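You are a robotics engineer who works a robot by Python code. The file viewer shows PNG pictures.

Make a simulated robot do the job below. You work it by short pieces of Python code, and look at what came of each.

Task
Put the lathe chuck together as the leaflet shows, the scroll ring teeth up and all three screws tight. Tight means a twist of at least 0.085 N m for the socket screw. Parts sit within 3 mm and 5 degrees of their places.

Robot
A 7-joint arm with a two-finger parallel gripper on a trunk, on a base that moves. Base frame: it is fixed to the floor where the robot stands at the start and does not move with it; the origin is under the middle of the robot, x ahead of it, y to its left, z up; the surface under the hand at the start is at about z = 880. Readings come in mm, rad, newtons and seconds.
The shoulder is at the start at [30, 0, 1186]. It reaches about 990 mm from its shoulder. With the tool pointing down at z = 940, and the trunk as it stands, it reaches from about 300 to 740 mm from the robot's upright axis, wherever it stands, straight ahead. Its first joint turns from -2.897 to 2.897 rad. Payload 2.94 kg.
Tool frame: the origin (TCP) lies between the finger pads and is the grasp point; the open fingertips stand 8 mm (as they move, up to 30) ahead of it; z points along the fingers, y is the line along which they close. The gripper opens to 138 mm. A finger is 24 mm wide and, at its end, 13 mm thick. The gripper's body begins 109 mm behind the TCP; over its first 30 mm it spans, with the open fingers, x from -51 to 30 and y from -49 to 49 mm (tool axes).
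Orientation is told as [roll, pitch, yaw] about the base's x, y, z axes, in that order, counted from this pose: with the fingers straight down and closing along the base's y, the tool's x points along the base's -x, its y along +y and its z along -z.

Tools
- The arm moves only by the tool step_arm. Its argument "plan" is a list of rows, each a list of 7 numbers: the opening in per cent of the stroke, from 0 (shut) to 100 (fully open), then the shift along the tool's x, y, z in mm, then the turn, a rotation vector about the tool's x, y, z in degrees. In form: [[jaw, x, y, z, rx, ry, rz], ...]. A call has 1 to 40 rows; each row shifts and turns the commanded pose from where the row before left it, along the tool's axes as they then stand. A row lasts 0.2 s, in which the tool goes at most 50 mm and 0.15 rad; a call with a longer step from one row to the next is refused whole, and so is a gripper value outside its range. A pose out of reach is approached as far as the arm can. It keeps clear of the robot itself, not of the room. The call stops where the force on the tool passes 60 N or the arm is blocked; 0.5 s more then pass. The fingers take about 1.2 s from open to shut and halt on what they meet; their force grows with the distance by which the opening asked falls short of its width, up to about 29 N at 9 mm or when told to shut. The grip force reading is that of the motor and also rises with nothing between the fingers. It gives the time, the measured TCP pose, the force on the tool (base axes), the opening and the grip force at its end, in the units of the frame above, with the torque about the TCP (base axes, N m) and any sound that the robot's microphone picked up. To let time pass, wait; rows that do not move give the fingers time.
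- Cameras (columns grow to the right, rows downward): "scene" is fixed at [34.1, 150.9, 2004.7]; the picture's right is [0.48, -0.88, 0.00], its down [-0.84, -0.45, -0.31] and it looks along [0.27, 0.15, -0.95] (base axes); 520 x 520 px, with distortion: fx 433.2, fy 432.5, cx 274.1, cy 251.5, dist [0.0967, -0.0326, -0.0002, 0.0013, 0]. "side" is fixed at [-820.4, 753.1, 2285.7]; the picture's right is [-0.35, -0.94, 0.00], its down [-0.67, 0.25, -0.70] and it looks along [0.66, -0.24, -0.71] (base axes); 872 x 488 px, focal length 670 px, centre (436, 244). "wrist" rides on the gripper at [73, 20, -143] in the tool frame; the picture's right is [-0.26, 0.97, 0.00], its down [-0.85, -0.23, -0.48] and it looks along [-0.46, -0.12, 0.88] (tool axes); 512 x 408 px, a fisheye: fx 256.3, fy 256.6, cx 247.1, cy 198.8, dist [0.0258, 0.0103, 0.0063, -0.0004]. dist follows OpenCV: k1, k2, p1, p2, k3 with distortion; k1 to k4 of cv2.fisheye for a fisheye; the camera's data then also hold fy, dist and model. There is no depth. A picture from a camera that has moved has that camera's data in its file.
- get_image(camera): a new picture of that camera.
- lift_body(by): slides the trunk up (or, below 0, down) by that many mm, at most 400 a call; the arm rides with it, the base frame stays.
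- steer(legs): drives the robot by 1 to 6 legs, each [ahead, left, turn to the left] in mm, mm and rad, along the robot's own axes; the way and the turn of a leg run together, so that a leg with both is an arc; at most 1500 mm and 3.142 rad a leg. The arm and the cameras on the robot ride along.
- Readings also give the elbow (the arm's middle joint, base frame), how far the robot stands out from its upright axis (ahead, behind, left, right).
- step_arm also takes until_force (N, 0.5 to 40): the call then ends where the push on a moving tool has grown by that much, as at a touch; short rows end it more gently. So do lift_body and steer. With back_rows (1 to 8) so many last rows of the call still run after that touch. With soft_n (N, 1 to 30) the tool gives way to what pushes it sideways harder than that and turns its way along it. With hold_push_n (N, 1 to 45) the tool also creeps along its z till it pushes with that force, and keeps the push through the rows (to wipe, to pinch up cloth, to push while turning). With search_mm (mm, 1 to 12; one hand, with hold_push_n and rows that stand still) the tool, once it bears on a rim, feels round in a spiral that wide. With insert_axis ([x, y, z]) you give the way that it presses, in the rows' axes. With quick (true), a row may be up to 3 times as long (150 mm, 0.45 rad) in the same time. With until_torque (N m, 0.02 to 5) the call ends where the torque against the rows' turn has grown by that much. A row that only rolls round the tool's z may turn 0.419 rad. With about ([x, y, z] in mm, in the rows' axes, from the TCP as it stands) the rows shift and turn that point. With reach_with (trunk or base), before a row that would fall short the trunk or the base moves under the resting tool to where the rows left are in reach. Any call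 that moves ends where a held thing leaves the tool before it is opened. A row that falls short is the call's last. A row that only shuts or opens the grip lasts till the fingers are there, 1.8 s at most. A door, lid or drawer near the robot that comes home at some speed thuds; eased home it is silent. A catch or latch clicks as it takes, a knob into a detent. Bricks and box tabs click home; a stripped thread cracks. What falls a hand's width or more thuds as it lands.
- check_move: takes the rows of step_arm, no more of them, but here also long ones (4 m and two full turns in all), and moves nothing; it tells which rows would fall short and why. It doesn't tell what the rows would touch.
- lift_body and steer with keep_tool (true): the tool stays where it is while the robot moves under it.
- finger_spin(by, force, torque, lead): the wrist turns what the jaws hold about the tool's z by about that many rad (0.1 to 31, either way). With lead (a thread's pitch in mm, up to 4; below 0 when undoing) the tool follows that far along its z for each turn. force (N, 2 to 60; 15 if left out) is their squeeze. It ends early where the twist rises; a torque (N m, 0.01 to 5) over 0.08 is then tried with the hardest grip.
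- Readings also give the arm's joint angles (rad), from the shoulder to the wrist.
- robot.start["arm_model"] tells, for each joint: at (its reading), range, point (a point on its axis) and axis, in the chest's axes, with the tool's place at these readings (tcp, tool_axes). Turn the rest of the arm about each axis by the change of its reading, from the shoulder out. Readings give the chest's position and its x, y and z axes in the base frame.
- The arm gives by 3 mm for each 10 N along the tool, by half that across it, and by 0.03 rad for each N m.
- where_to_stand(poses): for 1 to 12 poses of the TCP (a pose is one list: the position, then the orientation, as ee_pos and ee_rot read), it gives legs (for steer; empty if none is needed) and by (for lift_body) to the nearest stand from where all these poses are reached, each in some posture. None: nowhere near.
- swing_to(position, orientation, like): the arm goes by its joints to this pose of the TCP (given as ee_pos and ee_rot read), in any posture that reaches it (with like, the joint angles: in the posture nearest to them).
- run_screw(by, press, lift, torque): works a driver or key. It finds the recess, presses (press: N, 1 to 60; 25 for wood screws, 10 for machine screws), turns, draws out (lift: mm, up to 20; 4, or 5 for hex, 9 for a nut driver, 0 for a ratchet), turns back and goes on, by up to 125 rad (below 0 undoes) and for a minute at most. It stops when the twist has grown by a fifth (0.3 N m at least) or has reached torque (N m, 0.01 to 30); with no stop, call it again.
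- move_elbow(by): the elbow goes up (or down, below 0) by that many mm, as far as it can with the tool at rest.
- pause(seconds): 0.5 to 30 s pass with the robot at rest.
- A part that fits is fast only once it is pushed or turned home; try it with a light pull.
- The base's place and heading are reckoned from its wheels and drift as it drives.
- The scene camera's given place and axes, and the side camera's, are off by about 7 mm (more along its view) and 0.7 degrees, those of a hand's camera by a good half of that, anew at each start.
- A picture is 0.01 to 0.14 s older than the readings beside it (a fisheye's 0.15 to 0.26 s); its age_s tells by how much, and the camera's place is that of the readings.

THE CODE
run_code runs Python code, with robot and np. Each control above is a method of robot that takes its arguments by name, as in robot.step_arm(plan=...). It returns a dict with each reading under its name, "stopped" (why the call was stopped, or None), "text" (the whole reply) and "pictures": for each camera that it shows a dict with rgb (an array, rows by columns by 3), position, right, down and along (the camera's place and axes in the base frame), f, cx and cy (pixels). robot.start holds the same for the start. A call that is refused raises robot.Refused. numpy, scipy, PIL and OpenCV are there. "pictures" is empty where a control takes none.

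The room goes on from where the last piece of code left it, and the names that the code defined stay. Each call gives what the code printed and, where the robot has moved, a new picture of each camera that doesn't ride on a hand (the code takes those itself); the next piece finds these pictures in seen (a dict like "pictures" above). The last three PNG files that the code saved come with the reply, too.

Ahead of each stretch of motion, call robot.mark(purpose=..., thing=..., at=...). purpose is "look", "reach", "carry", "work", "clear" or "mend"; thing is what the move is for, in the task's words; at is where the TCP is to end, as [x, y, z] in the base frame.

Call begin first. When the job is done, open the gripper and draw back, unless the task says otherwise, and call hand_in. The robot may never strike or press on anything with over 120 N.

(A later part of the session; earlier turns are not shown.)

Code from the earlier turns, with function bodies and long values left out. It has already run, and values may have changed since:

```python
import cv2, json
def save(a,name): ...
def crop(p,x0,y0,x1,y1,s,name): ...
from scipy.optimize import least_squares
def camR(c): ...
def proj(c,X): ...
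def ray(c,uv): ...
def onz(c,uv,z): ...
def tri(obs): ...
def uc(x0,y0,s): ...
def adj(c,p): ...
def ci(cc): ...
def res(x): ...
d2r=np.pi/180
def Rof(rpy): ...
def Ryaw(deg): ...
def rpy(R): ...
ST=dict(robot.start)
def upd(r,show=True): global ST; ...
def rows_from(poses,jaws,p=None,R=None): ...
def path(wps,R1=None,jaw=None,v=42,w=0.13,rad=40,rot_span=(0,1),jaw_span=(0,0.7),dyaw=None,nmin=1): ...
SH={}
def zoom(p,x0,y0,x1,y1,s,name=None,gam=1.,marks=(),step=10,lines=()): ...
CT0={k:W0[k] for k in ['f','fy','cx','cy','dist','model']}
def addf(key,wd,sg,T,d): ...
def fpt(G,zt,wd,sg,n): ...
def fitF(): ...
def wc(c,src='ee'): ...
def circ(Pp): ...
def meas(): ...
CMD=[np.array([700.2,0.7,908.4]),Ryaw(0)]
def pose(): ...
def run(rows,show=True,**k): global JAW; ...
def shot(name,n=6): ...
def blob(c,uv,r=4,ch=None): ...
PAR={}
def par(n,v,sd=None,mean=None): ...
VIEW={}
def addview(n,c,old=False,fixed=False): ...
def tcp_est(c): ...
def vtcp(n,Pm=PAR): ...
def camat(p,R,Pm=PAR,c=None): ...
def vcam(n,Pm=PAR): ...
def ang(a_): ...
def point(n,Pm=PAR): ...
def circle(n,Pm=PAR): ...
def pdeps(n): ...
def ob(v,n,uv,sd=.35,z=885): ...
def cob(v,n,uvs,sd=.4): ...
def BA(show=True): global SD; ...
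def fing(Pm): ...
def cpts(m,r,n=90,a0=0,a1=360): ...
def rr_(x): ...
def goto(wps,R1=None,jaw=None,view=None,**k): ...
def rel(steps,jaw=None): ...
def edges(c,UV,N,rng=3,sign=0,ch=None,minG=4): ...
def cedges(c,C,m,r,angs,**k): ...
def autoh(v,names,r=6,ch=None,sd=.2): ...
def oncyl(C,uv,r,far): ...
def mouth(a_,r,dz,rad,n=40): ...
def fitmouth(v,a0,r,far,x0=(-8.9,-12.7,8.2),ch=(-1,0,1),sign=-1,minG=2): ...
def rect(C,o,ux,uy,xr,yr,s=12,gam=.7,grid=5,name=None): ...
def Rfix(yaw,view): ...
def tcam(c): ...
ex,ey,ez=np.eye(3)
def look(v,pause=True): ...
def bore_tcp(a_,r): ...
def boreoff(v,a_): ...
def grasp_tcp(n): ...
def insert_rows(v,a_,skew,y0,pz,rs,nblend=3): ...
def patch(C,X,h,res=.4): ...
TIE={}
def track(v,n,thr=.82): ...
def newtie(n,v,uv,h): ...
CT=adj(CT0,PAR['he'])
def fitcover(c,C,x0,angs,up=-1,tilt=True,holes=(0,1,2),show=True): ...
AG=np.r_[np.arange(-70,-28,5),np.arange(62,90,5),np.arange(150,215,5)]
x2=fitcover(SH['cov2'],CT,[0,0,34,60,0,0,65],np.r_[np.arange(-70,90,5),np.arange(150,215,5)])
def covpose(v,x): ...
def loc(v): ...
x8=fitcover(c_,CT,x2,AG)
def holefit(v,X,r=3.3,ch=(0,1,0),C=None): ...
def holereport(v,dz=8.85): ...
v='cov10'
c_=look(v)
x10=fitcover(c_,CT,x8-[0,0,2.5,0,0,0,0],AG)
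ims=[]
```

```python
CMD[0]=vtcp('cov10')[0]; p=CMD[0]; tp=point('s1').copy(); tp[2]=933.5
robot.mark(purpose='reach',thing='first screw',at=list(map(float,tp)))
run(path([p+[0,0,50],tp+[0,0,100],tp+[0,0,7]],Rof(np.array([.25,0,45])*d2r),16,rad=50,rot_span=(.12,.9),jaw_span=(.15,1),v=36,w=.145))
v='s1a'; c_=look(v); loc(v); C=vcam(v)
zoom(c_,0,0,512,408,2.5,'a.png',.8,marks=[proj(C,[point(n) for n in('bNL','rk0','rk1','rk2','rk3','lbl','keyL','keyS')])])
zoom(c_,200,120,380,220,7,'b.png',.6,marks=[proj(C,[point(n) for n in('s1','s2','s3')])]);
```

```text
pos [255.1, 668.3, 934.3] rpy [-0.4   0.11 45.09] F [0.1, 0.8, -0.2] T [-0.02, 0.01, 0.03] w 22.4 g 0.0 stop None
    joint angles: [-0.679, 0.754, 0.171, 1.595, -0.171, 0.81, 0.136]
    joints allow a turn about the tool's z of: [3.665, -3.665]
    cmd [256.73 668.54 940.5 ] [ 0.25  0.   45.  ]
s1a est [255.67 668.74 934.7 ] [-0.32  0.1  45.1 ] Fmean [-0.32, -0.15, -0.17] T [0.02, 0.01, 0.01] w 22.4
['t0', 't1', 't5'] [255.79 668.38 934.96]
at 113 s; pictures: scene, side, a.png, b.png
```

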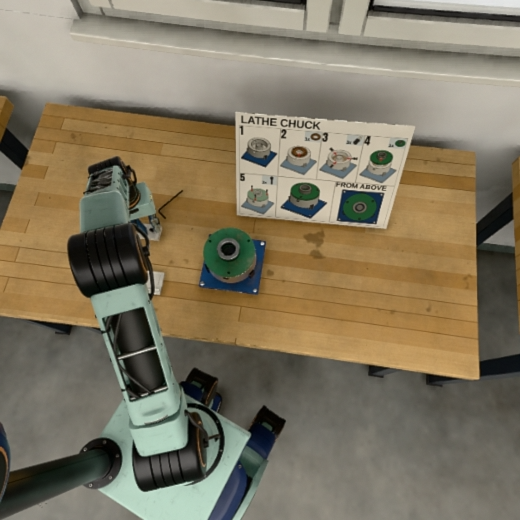

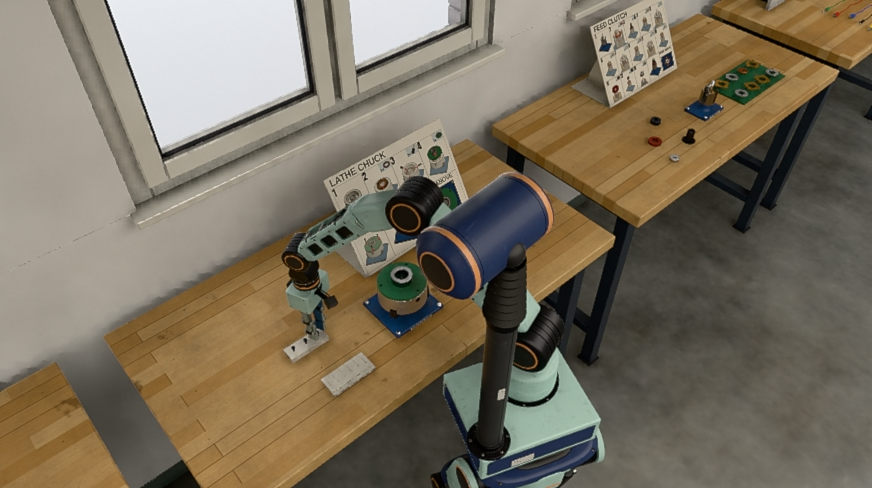

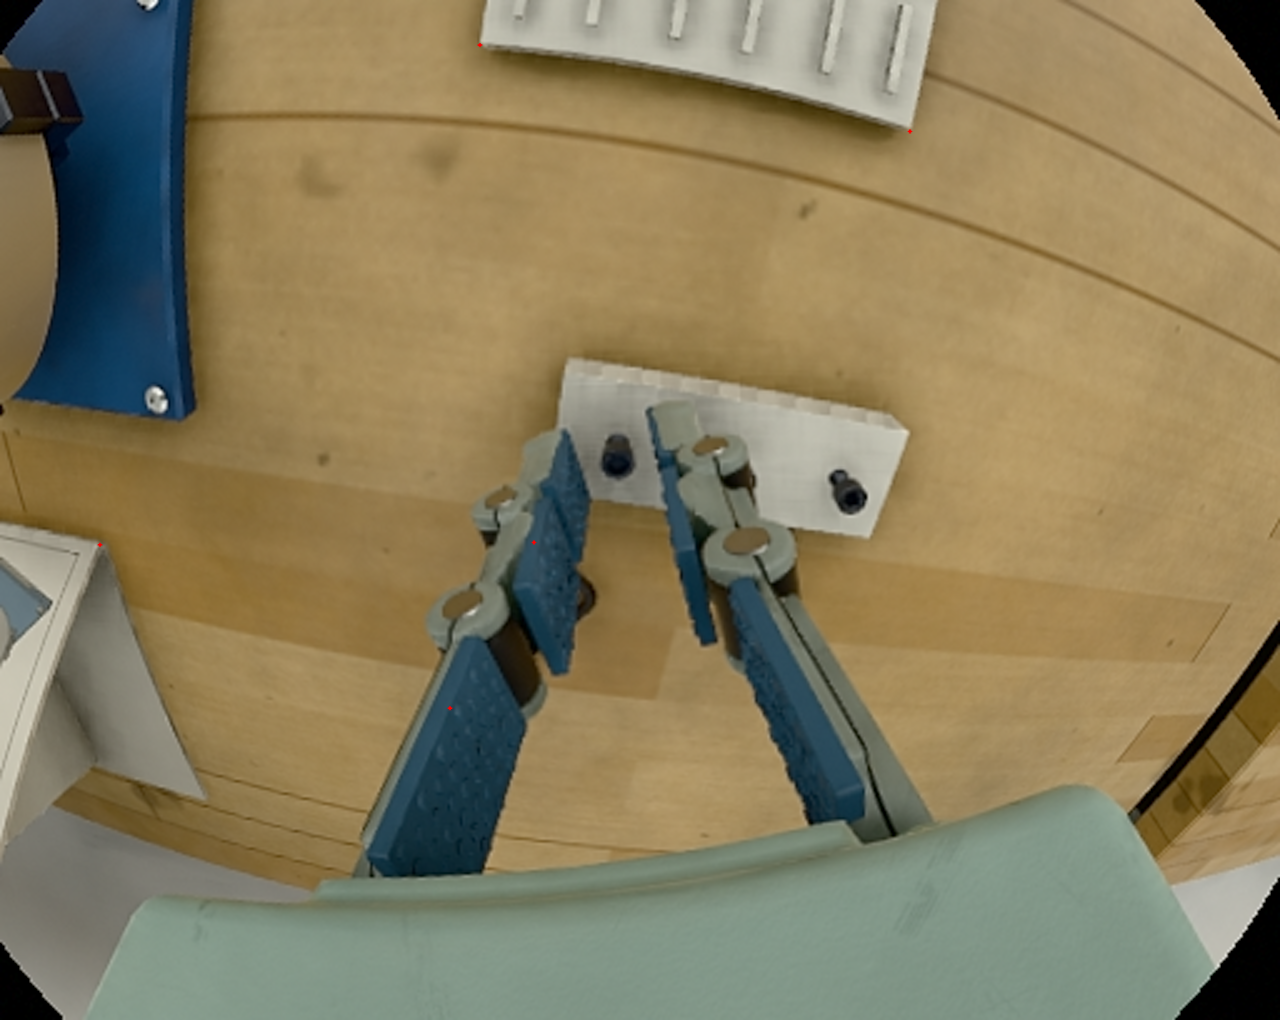

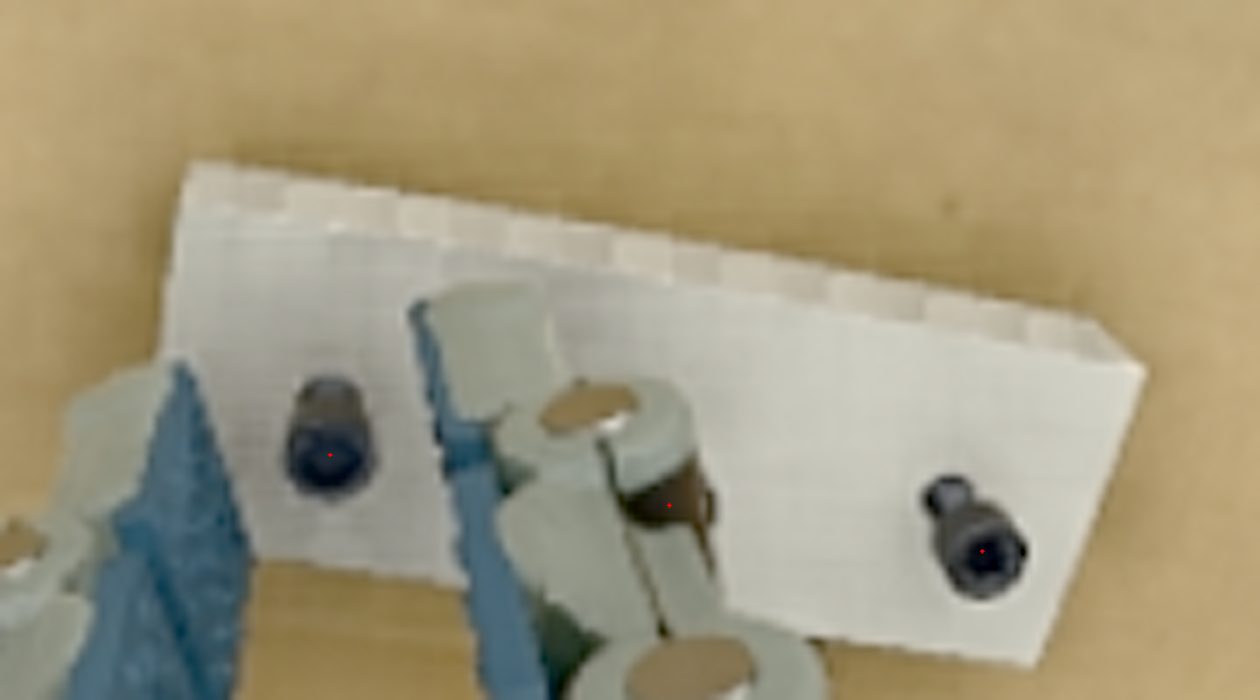

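```python
CT=adj(CT0,PAR['he'])
def screw_sd(C,UV,top,ax,L,rh=4.25,hh=5.,rs=2.5):
    """signed pixel distance to the screw's outline; ax points from head to tip"""
    ax=np.array(ax,float)/np.linalg.norm(ax); u=np.cross(ax,[0,1,0]); u/=np.linalg.norm(u); w_=np.cross(ax,u); th=np.linspace(0,2*np.pi,48,endpoint=False)
    ring=lambda d,r: top+d*ax+r*(np.cos(th)[:,None]*u+np.sin(th)[:,None]*w_)
    N=np.c_[np.cos(np.arange(180)*np.pi/90),np.sin(np.arange(180)*np.pi/90)]; S=UV@N.T; out=[]
    for P_ in (np.vstack([ring(0,rh-.4),ring(.4,rh),ring(hh,rh)]),np.vstack([ring(hh,rs),ring(L,rs)])): out.append((S-(proj(C,P_)@N.T).max(0)).max(1))
    return np.minimum(*out)
def screw_edges(C,top,ax,L,keep=None,minG=5,rng=2):
    m=proj(C,[top,top+np.array(ax)*L]); lo=m.min(0)-12; hi=m.max(0)+12; s=4
    gx,gy=np.meshgrid(np.arange(lo[0],hi[0],1/s),np.arange(lo[1],hi[1],1/s)); D=screw_sd(C,np.c_[gx.ravel(),gy.ravel()],top,ax,L).reshape(gx.shape)
    ct=max(cv2.findContours((D<0).astype(np.uint8),cv2.RETR_EXTERNAL,cv2.CHAIN_APPROX_NONE)[0],key=len)[::4,0]; dy,dx=np.gradient(D)
    N=np.c_[dx[ct[:,1],ct[:,0]],dy[ct[:,1],ct[:,0]]]; N/=np.linalg.norm(N,axis=1)[:,None]; UV=ct/s+lo
    return np.array(edges(C,UV,N,rng=rng,sign=1,minG=minG)),UV
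def fitscrew(views,top,zb=896.7,tilt=1.):
    x=np.r_[top,0,0,zb]
    for it in range(3):
        ax=lambda x:np.array([x[3]*d2r,x[4]*d2r,-1]); Cs=[vcam(v) for v in views]; E=[screw_edges(C,x[:3],ax(x),x[2]-x[5])[0] for C in Cs]
        s=least_squares(lambda y:np.concatenate([(screw_sd(C,e_,y[:3],ax(y),y[2]-y[5])-y[6])/.3 for C,e_ in zip(Cs,E)]+[y[3:5]/(2*tilt)]),np.r_[x,0],loss='cauchy',diff_step=None); x=s.x[:6]
    print(views,s.x,np.median(abs(s.fun)).round(2)); return x
for v in ['pin3b','pin2c','pin1a']: [track(v,n) for n in TIE]
BA(False)
SC={}
SC['s1']=fitscrew(['s1a','pin3b','pin1d','pin1h','ring6'],point('s1')+[0,0,1.5]); SC['s2']=fitscrew(['pin1d','pin1h','ring6','pin1a'],point('s2')+[0,0,1.5]); SC['s3']=fitscrew(['s1a','pin2c','pin1b2','pin1a','pin1d'],point('s3')+[0,0,1])
p,R=vtcp('s1a'); print('head top in tool',R.T@(SC['s1'][:3]-p),p)
C=vcam('s1a'); zoom(SH['s1a'],225,160,365,215,9,'b.png',.6,lines=[screw_edges(C,SC[n][:3],[SC[n][3]*d2r,SC[n][4]*d2r,-1],SC[n][2]-SC[n][5])[1] for n in('s1','s3')]);
```

```text
['s1a', 'pin3b', 'pin1d', 'pin1h', 'ring6'] [256.73 668.51 910.55  -1.24  -0.04 896.34   0.38] 0.55
['pin1d', 'pin1h', 'ring6', 'pin1a'] [243.8  702.15 910.63  -0.25  -0.01 896.29   0.34] 0.54
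['s1a', 'pin2c', 'pin1b2', 'pin1a', 'pin1d'] [230.91 735.84 911.09  -1.76  -2.28 897.08   0.54] 0.49
head top in tool [-0.78 -0.42 24.42] [255.81 668.39 934.96]
at 113 s; pictures: b.png
```

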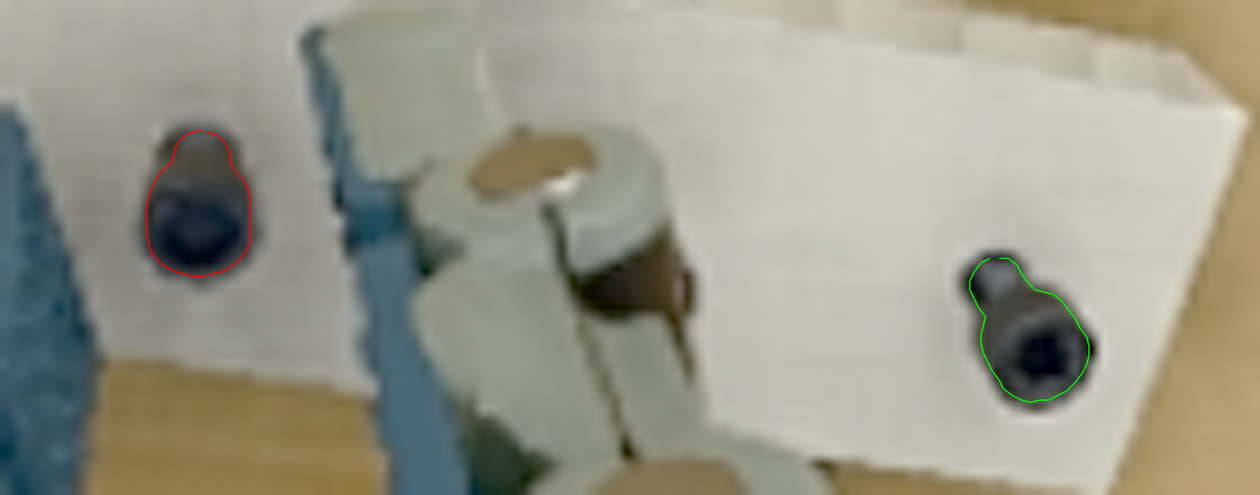

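```python
run([[12,-.65,-.3,.7,0,0,0],[0,0,0,0,0,0,0]])
v='s1b'; c_=look(v); loc(v); C=vcam(v); p,R=vtcp(v); HT=R.T@(SC['s1'][:3]-p); print('head top in tool',HT)
zoom(c_,215,150,290,210,14,'b.png',.55,lines=[screw_edges(tcam(c_),np.array([0,0,HT[2]]),ez,14)[1]]);
```

```text
pos [255.1, 668.3, 934.2] rpy [-0.4   0.06 45.09] F [0.4, 0.2, 0.9] T [0.01, -0.02, 0.0] w 9.9 g 29.4 stop None
    joint angles: [-0.679, 0.754, 0.169, 1.595, -0.171, 0.808, 0.136]
    joints allow a turn about the tool's z of: [3.665, -3.665]
    cmd [257.4  668.79 939.8 ] [ 0.25  0.   45.  ]
s1b est [255.33 668.2  934.54] [-0.34  0.08 45.05] Fmean [0.09, 0.19, 0.97] T [0.01, 0.01, -0.03] w 9.9
['t0', 't1', 't5'] [255.71 668.3  934.48]
head top in tool [-0.9  -0.43 23.93]
at 114 s; pictures: scene, side, b.png
```

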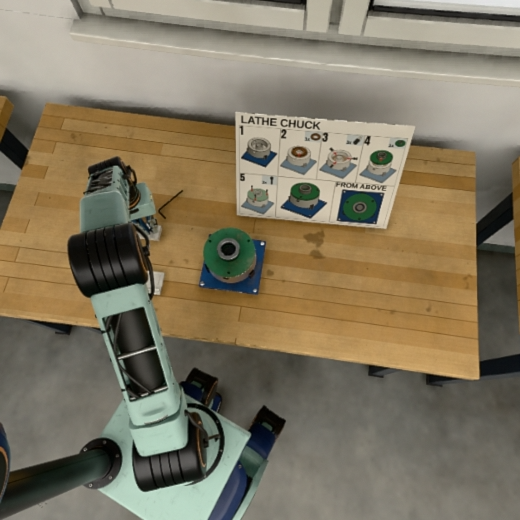

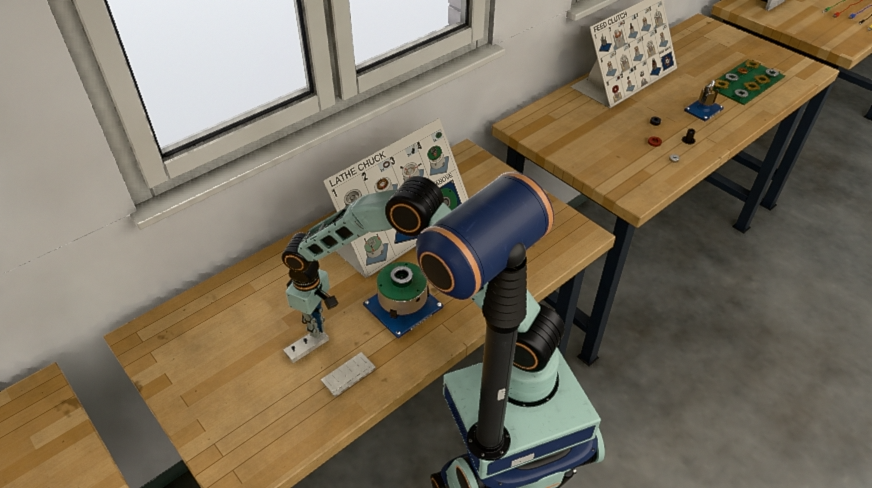

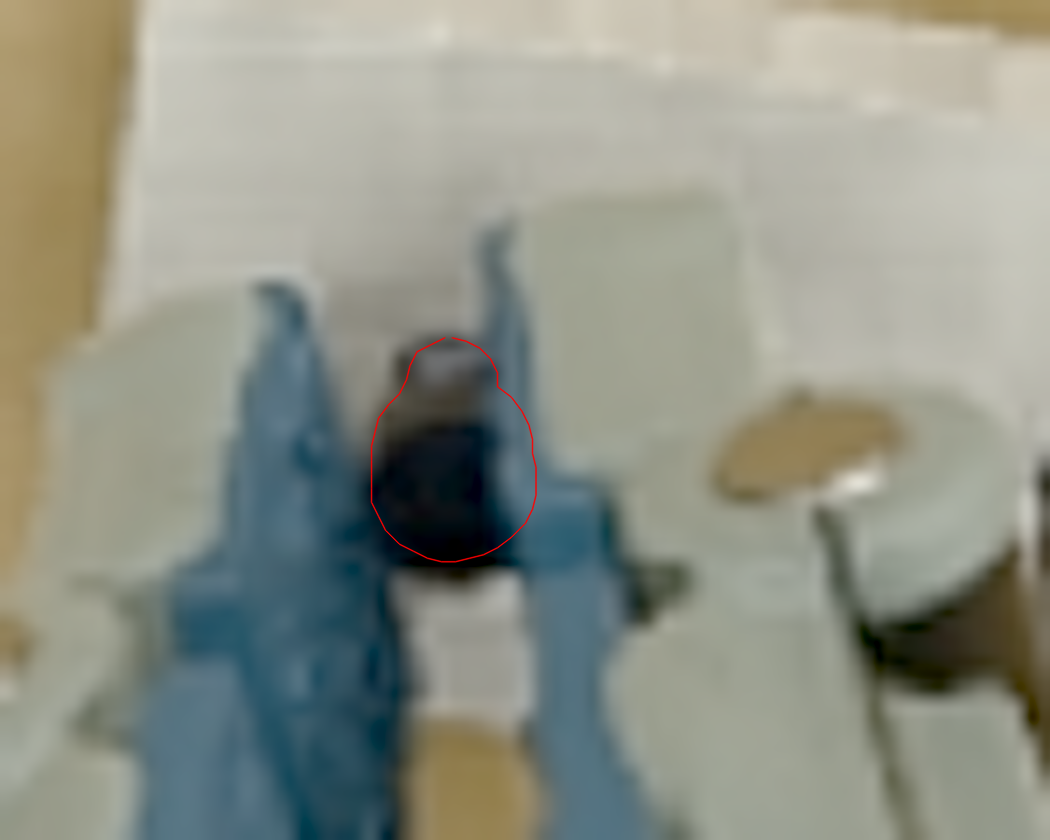

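```python
CMD[0]=vtcp('s1b')[0]+[0.5,0,1.2]; p=CMD[0]; h=point('hN')
robot.mark(purpose='carry',thing='first screw',at=[float(h[0]),float(h[1]),1030])
tp=np.array([h[0],h[1],1049])-0.6*ang(45)
run(path([[p[0],p[1],1065],tp+[0,0,20],tp],Rof(np.array([.3,0,45])*d2r),0,rad=55,v=34))
v='s1c'; c_=look(v); loc(v); C=vcam(v); p,R=vtcp(v)
zoom(c_,0,0,512,408,2.5,'a.png',.8,marks=[proj(C,[point(n)+[0,0,8.9] for n in('hN','hL','hR')])],lines=[proj(C,cpts(PAR['body'][:3]+[0,0,8.9],64.7))])
zoom(c_,215,140,290,210,14,'b.png',.45,lines=[screw_edges(tcam(c_),np.array([-.9,0,HT[2]]),ez,26)[1],proj(C,cpts(h+[0,0,8.9],3.5))]); print('hole in tool',R.T@(h+[0,0,8.9]-p))
```

```text
pos [237.6, 399.8, 1051.1] rpy [-0.23  0.46 45.15] F [-0.1, -0.3, -1.1] T [0.0, 0.05, -0.01] w 9.9 g 29.0 stop None
    joint angles: [-0.227, 0.188, 0.11, 2.124, -0.033, 0.836, -0.431]
    joints allow a turn about the tool's z of: [3.491, -2.618]
    cmd [ 234.45  400.24 1049.  ] [ 0.3  0.  45. ]
s1c est [ 237.4   401.71 1050.52] [-0.02  0.14 45.17] Fmean [0.08, 0.32, -0.17] T [-0.01, 0.0, -0.01] w 9.9
['t0', 't1', 't2', 't3', 't4', 't5', 't6'] [ 237.    401.39 1050.35]
hole in tool [ 1.77  1.04 61.02]
at 118 s; pictures: scene, side, a.png, b.png
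```

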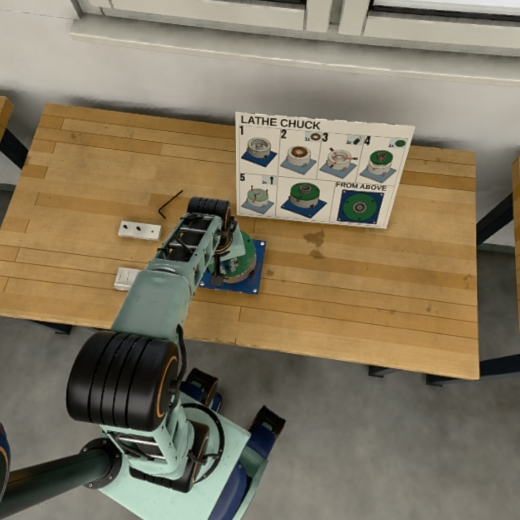

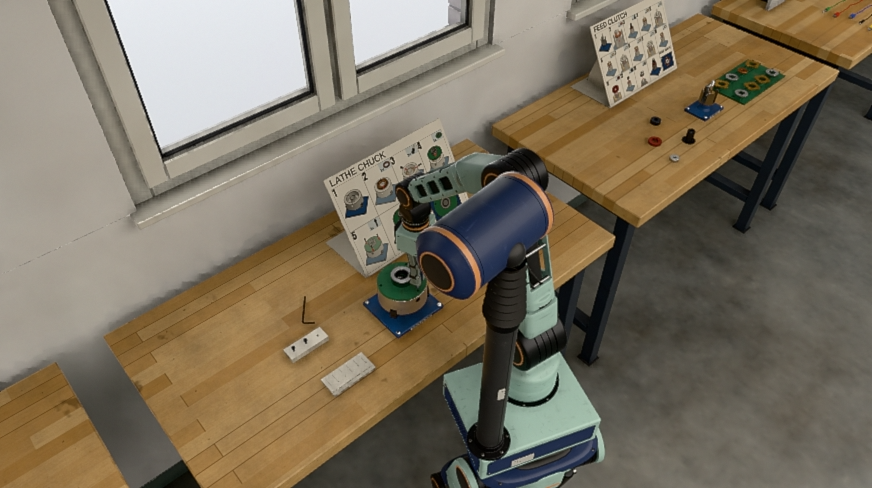

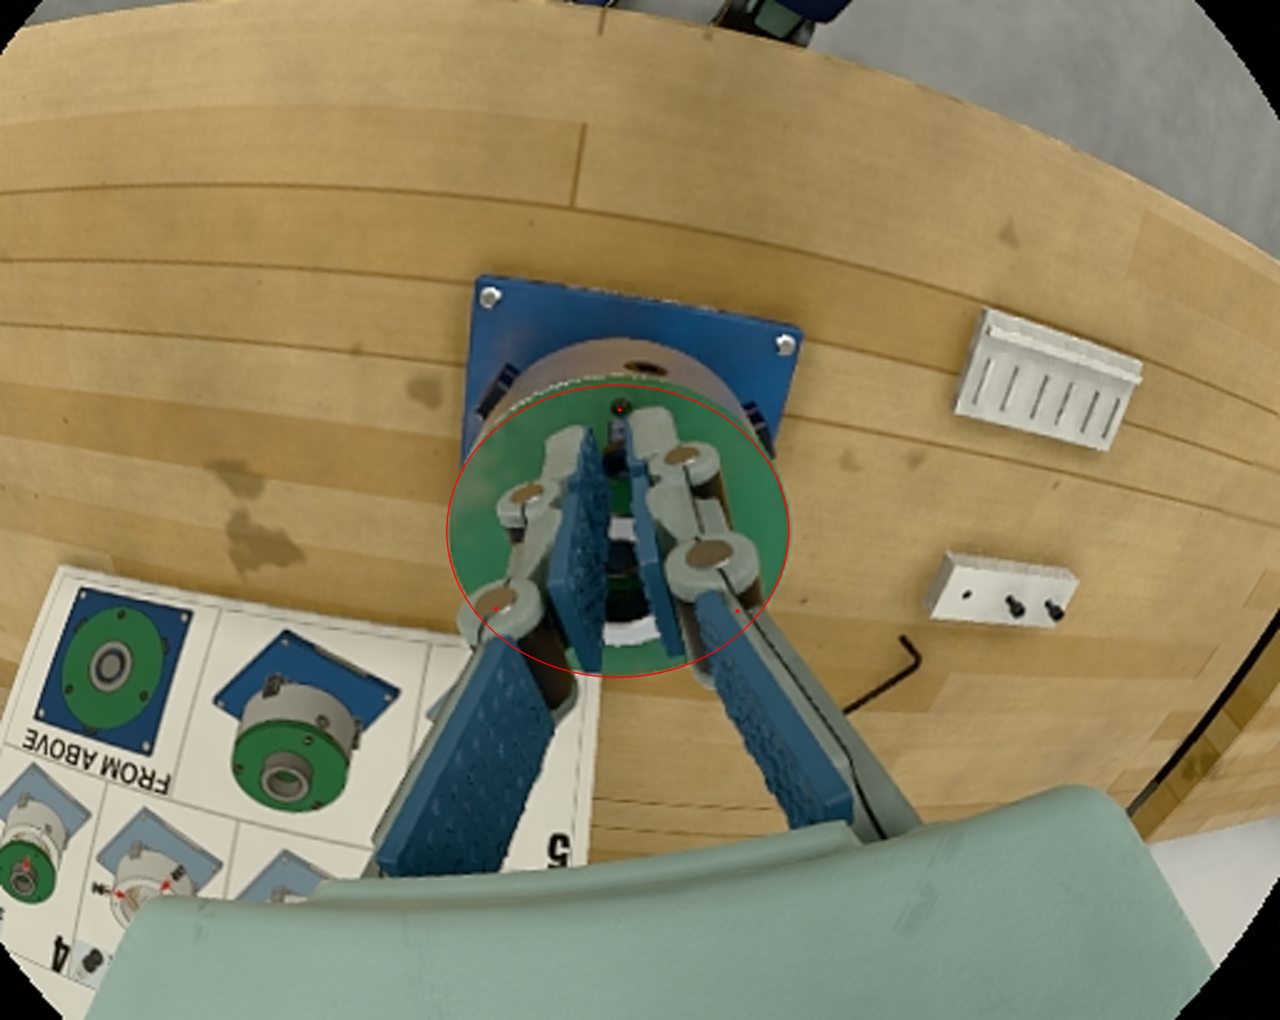

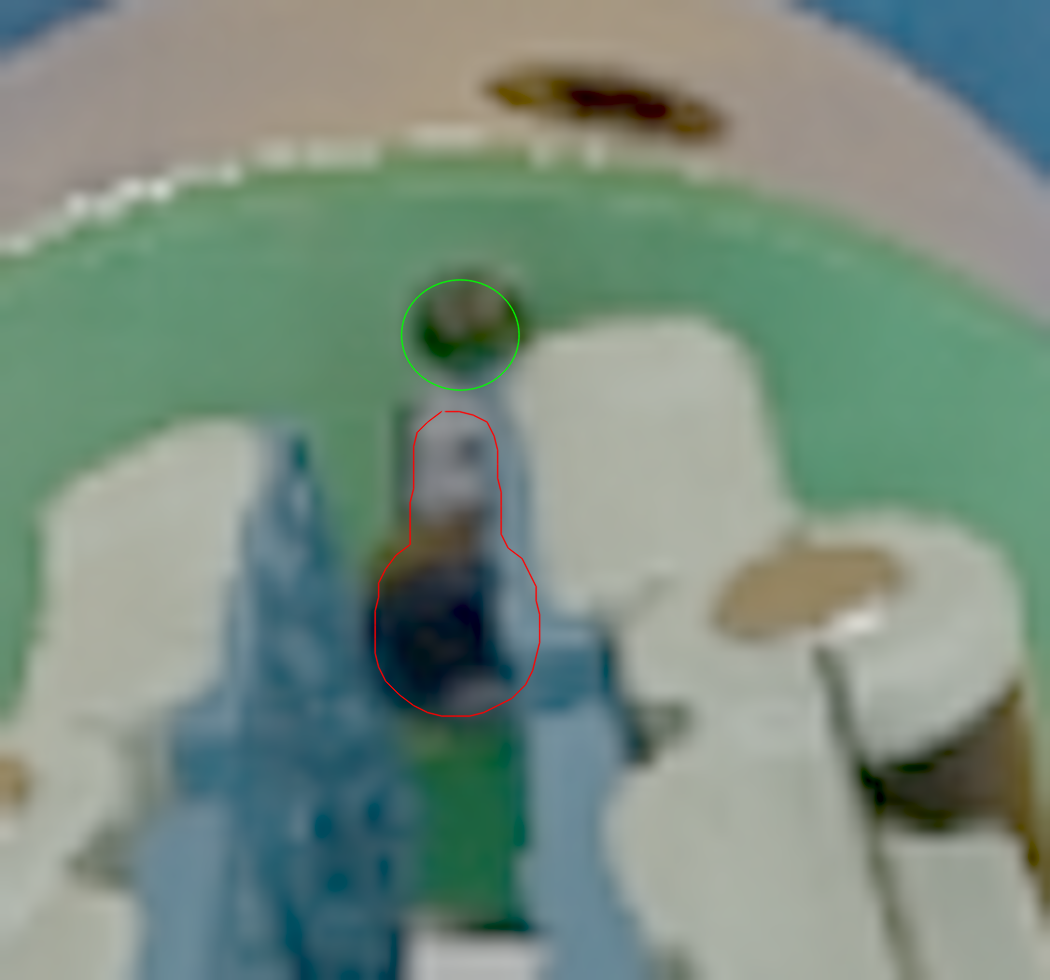

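```python
run([[0,1.0,.6,3.5,0,0,0],[0,1.0,.6,4,0,0,0]])
def scr_look(v,hn,L=27,hx=-.5):
    c_=look(v); loc(v); C=vcam(v); p,R=vtcp(v); h=point(hn)
    zoom(c_,215,140,290,210,14,'b.png',.45,lines=[screw_edges(tcam(c_),np.array([hx,0,HT[2]]),ez,L)[1],proj(C,cpts(h+[0,0,8.9],3.5))]); q=R.T@(h+[0,0,8.9]-p); print('hole in tool',q,'Ftool',R.T@ST['mean force']); return q
q=scr_look('s1d','hN')
```

```text
pos [234.0, 400.1, 1043.2] rpy [-0.06  0.17 45.21] F [0.2, -0.1, -0.4] T [0.0, -0.04, -0.01] w 9.9 g 29.3 stop None
    joint angles: [-0.227, 0.194, 0.11, 2.143, -0.033, 0.81, -0.429]
    joints allow a turn about the tool's z of: [4.538, -3.491]
    cmd [ 232.16  399.7  1041.51] [ 0.3  0.  45. ]
s1d est [ 233.52  400.57 1042.78] [-0.03  0.18 45.17] Fmean [-0.1, 0.04, -0.24] T [-0.02, 0.0, 0.01] w 9.9
['t0', 't1', 't2', 't3', 't4', 't6'] [ 233.6   400.59 1042.63]
hole in tool [-1.14 -0.8  53.31] Ftool [0.04 0.1  0.24]
at 119 s; pictures: scene, side, b.png
```

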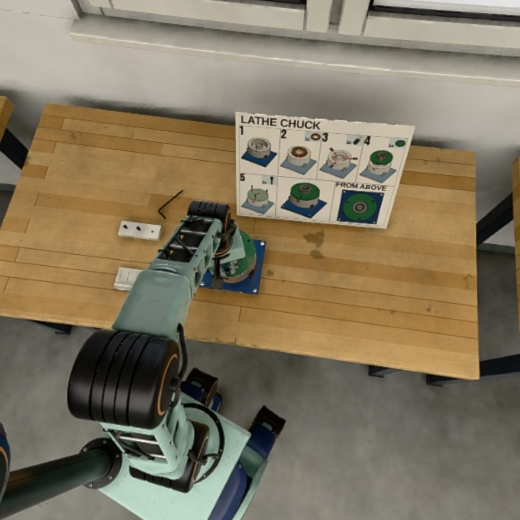

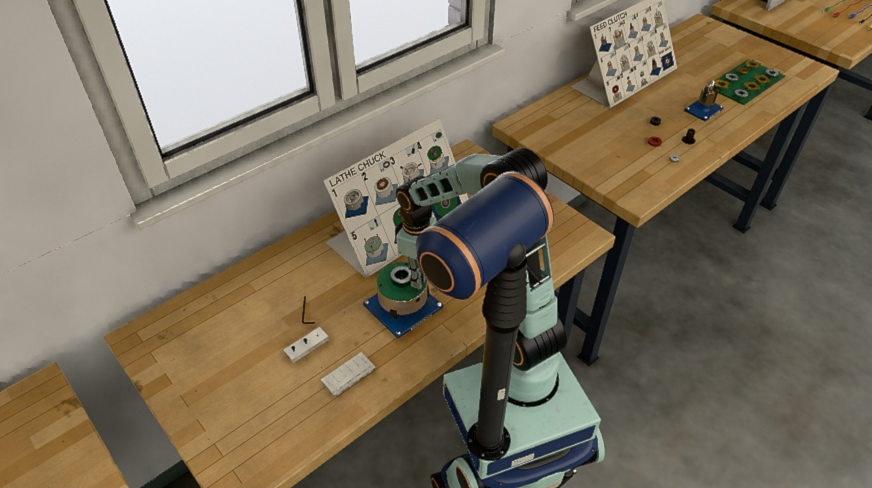

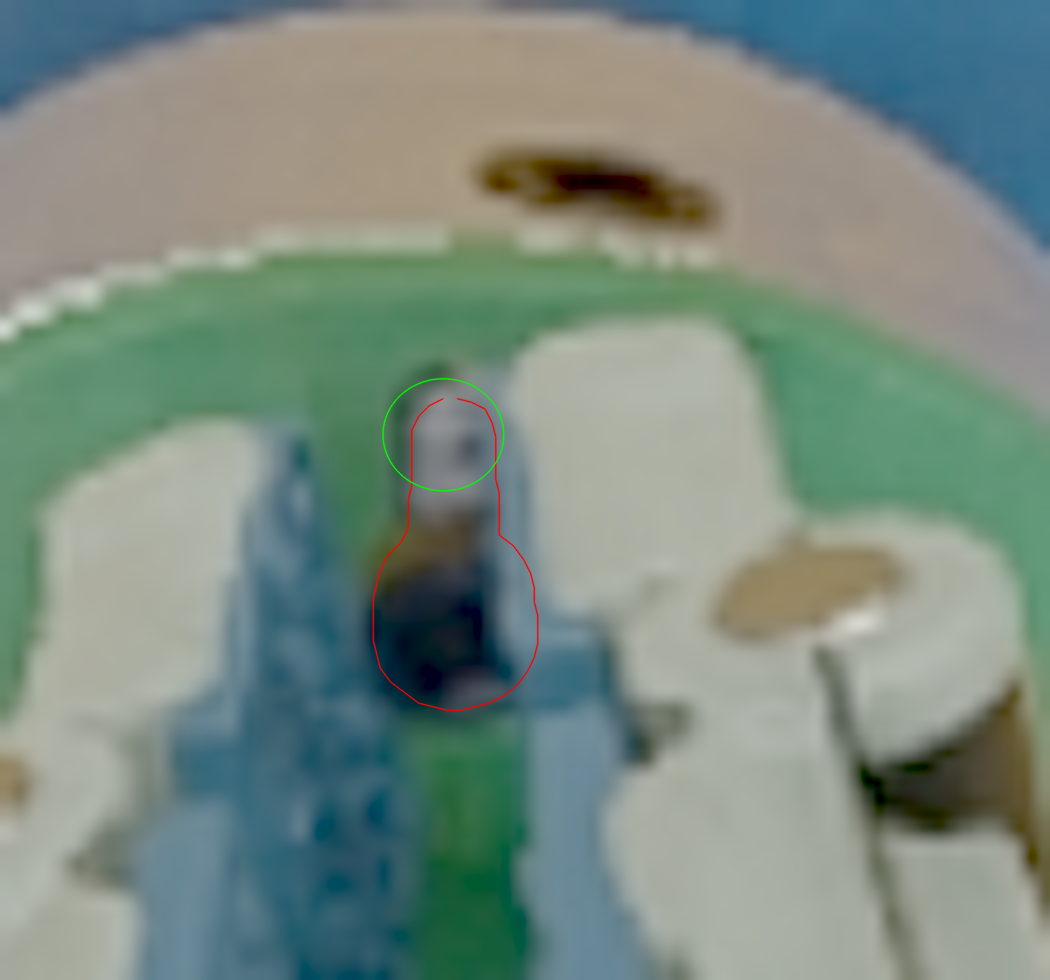

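```python
run([[0,-.45,-.3,.7,0,0,0]]+[[0,0,0,1,0,0,0]]*22,until_force=3)
q=scr_look('s1e','hN')
```

```text
pos [234.1, 400.5, 1023.5] rpy [-0.06  0.17 45.21] F [-0.1, 0.1, -0.2] T [0.01, 0.0, 0.01] w 9.9 g 29.1 stop stopped in row 23: the force on the tool changed by as much as was asked; the commanded pose now lies on the row's line, as far along as the tool got
    joint angles: [-0.229, 0.234, 0.108, 2.161, -0.04, 0.752, -0.422]
    joints allow a turn about the tool's z of: [4.538, -3.491]
    stopped in row 23: the force on the tool changed by as much as was asked; the commanded pose now lies on the row's line, as far along as the tool got
    cmd [ 234.1  400.5 1023.5] [ 0.3  0.  45. ]
s1e est [ 234.15  400.36 1022.72] [-0.01  0.18 45.13] Fmean [-0.21, -0.1, -0.5] T [0.02, -0.01, 0.02] w 9.9
['t0', 't1', 't2', 't3', 't4', 't6'] [ 234.39  400.39 1022.51]
hole in tool [-0.64 -0.12 33.19] Ftool [0.22 0.08 0.5 ]
at 124 s; pictures: scene, side, b.png
```

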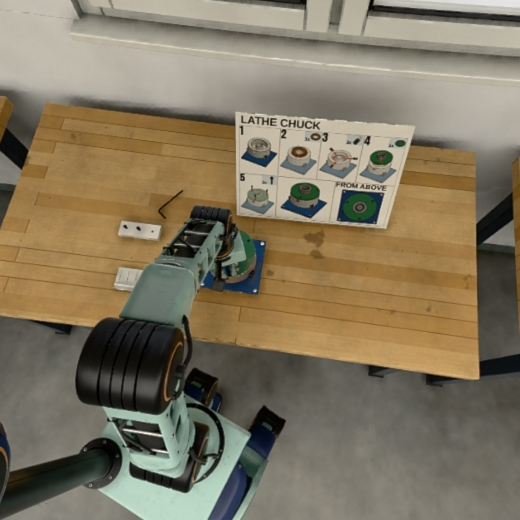

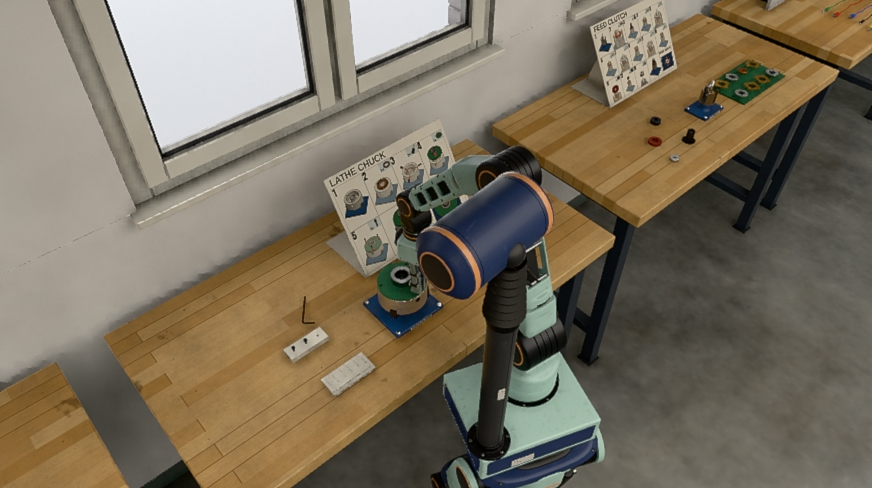

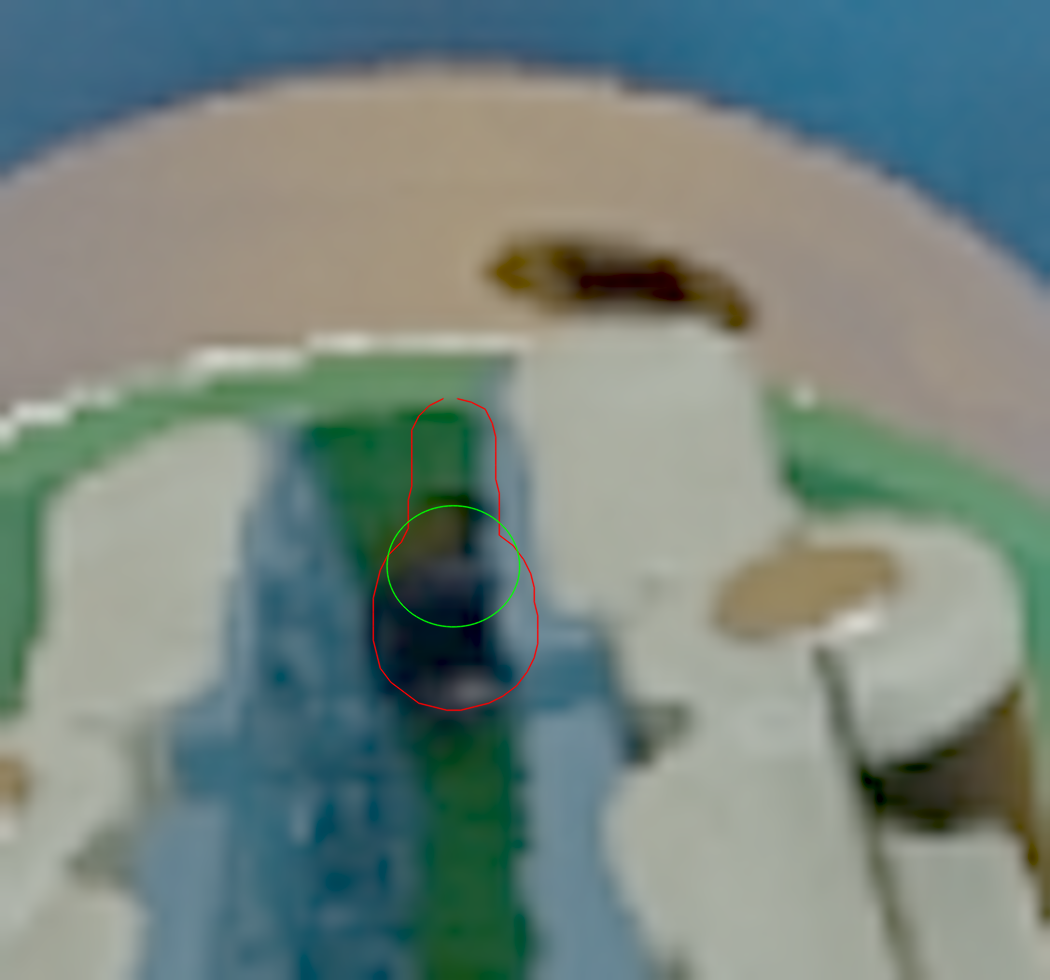

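```python
robot.mark(purpose='work',thing='first screw',at=[float(h[0]),float(h[1]),1020])
r=upd(robot.finger_spin(by=31,force=15,torque=0.14,lead=0.8)); print(r['text']); print({k:v for k,v in r.items() if k not in('text','pictures')})
CMD[:]=meas()
q=scr_look('s1f','hN')
```

```text
pos [235.6, 401.0, 1019.3] rpy [  -0.11   -0.11 -121.12] F [0.3, 0.3, -0.3] T [-0.01, -0.03, -0.02] w 15.9 g 0.1 stop the twist at the wrist rose to the torque asked for
    mean force: [-0.03, -0.22, 0.19]
    joint angles: [-1.15, 0.377, -0.944, 2.162, 0.426, 0.801, 2.049]
    fingers rolled: 25.552
    strokes: 10
    stopped: the twist at the wrist rose to the torque asked for
time_s: 180.6
ee_pos: [235.6, 401.0, 1019.3]
ee_rot: [-0.002, -0.002, -2.114]
wrist_force: [0.3, 0.3, -0.3]
mean force: [-0.03, -0.22, 0.19]
wrist_torque: [-0.01, -0.03, -0.02]
width: 15.9
grasp_force: 0.1
joint angles: [-1.15, 0.377, -0.944, 2.162, 0.426, 0.801, 2.049]
elbow: [-40.7, 407.4, 1513.1]
trunk travel left (down, up): [-406.0, 48.0]
robot x, y, heading: [-151.4, 280.8, 0.004]
stands out: [467.0, 283.0, 283.0, 283.0]
chest position: [-154.3, 279.3, 1185.8]
chest axes: [[1.0, 0.0006, 0.0], [-0.0006, 1.0, 0.0], [0.0, 0.0, 1.0]]
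fingers rolled: 25.552
strokes: 10
stopped: the twist at the wrist rose to the torque asked for
{'stopped': 'the twist at the wrist rose to the torque asked for', 'time_s': 180.6, 'ee_pos': [235.6, 401.0, 1019.3], 'ee_rot': [-0.002, -0.002, -2.114], 'wrist_force': [0.3, 0.3, -0.3], 'mean force': [-0.03, -0.22, 0.19], 'wrist_torque': [-0.01, -0.03, -0.02], 'width': 15.9, 'grasp_force': 0.1, 'joint angles': [-1.15, 0.377, -0.944, 2.162, 0.426, 0.801, 2.049], 'elbow': [-40.7, 407.4, 1513.1], 'trunk travel left (down, up)': [-406.0, 48.0], 'robot x, y, heading': [-151.4, 280.8, 0.004], 'stands out': [467.0, 283.0, 283.0, 283.0], 'chest position': [-154.3, 279.3, 1185.8], 'chest axes': [[1.0, 0.0006, 0.0], [-0.0006, 1.0, 0.0], [0.0, 0.0, 1.0]], 'fingers rolled': 25.552, 'strokes': 10}
s1f est [ 235.19  400.53 1019.65] [  -0.03   -0.22 -121.15] Fmean [0.28, -0.39, 0.04] T [0.0, -0.01, 0.03] w 15.9
['t1', 't3', 't4'] [ 234.85  400.15 1019.23]
hole in tool [ 0.61 -0.2  29.9 ] Ftool [-0.19  0.44 -0.04]
at 181 s; pictures: scene, side, b.png
```

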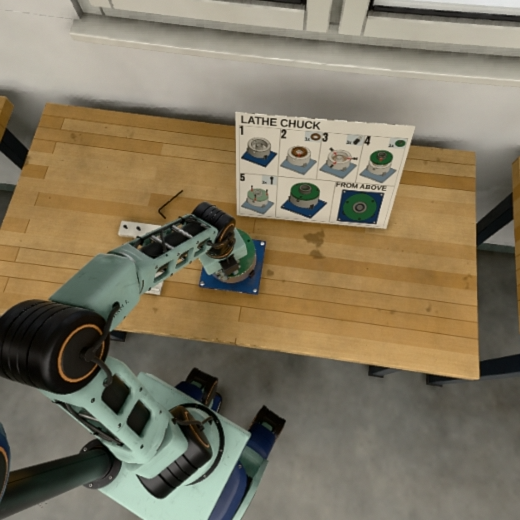

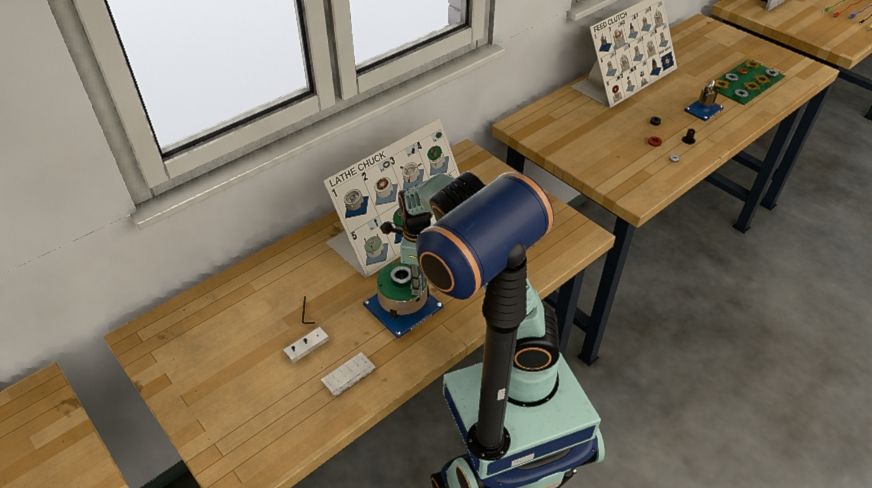

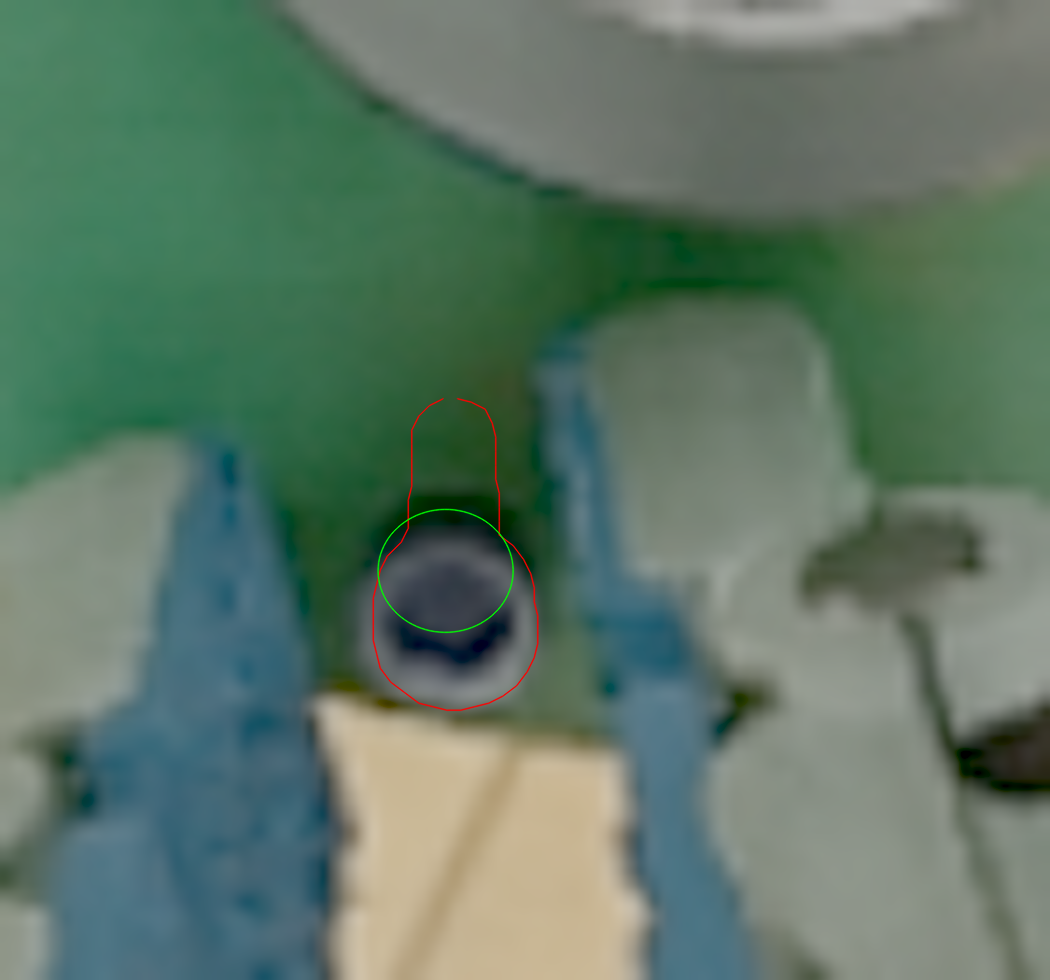

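```python
v='s1f'; C=vcam(v); holereport(v)
ims=[rect(C,h+[0,0,8.9+dz],ex,-ey,(-9,9),(-9,9),22,gam=.45) for dz in(5,6.5,8)]
for im in ims: cv2.circle(im,(198,198),int(4.25*22),(255,255,0),1)
save(np.hstack(ims),'a.png')
zoom(SH[v],0,0,512,408,2.5,'b.png',.7,marks=[proj(C,[point(n)+[0,0,8.9] for n in('hN','hL','hR')])],lines=[proj(C,cpts(PAR['body'][:3]+[0,0,8.9],64.7))]);
ims=[]
for vv,n in [('pin1b2','s3'),('pin2c','s3'),('pin3b','s1'),('pin3a','s1')]:
    C=vcam(vv); d=SC[n][:3]-C['position']; a_=np.arctan2(d[1],d[0])/d2r; print(-d[2]/np.hypot(*d[:2])); ims.append(rect(C,SC[n][:3],ang(a_-90),-ez,(-8,8),(-7,22),20,gam=.55))
save(np.hstack(ims),'c.png')
```

```text
s1f [[-0.03, -0.93, 5.25], [-0.25, 0.18, 3.59], [-0.28, -0.28, 3.47]] mean [-0.19 -0.34] yaw 0.23 tool yaw -121.21
0.7168473731337666
0.772250710318947
0.755396553055272
0.7621883121600683
at 181 s; pictures: a.png, b.png, c.png
```

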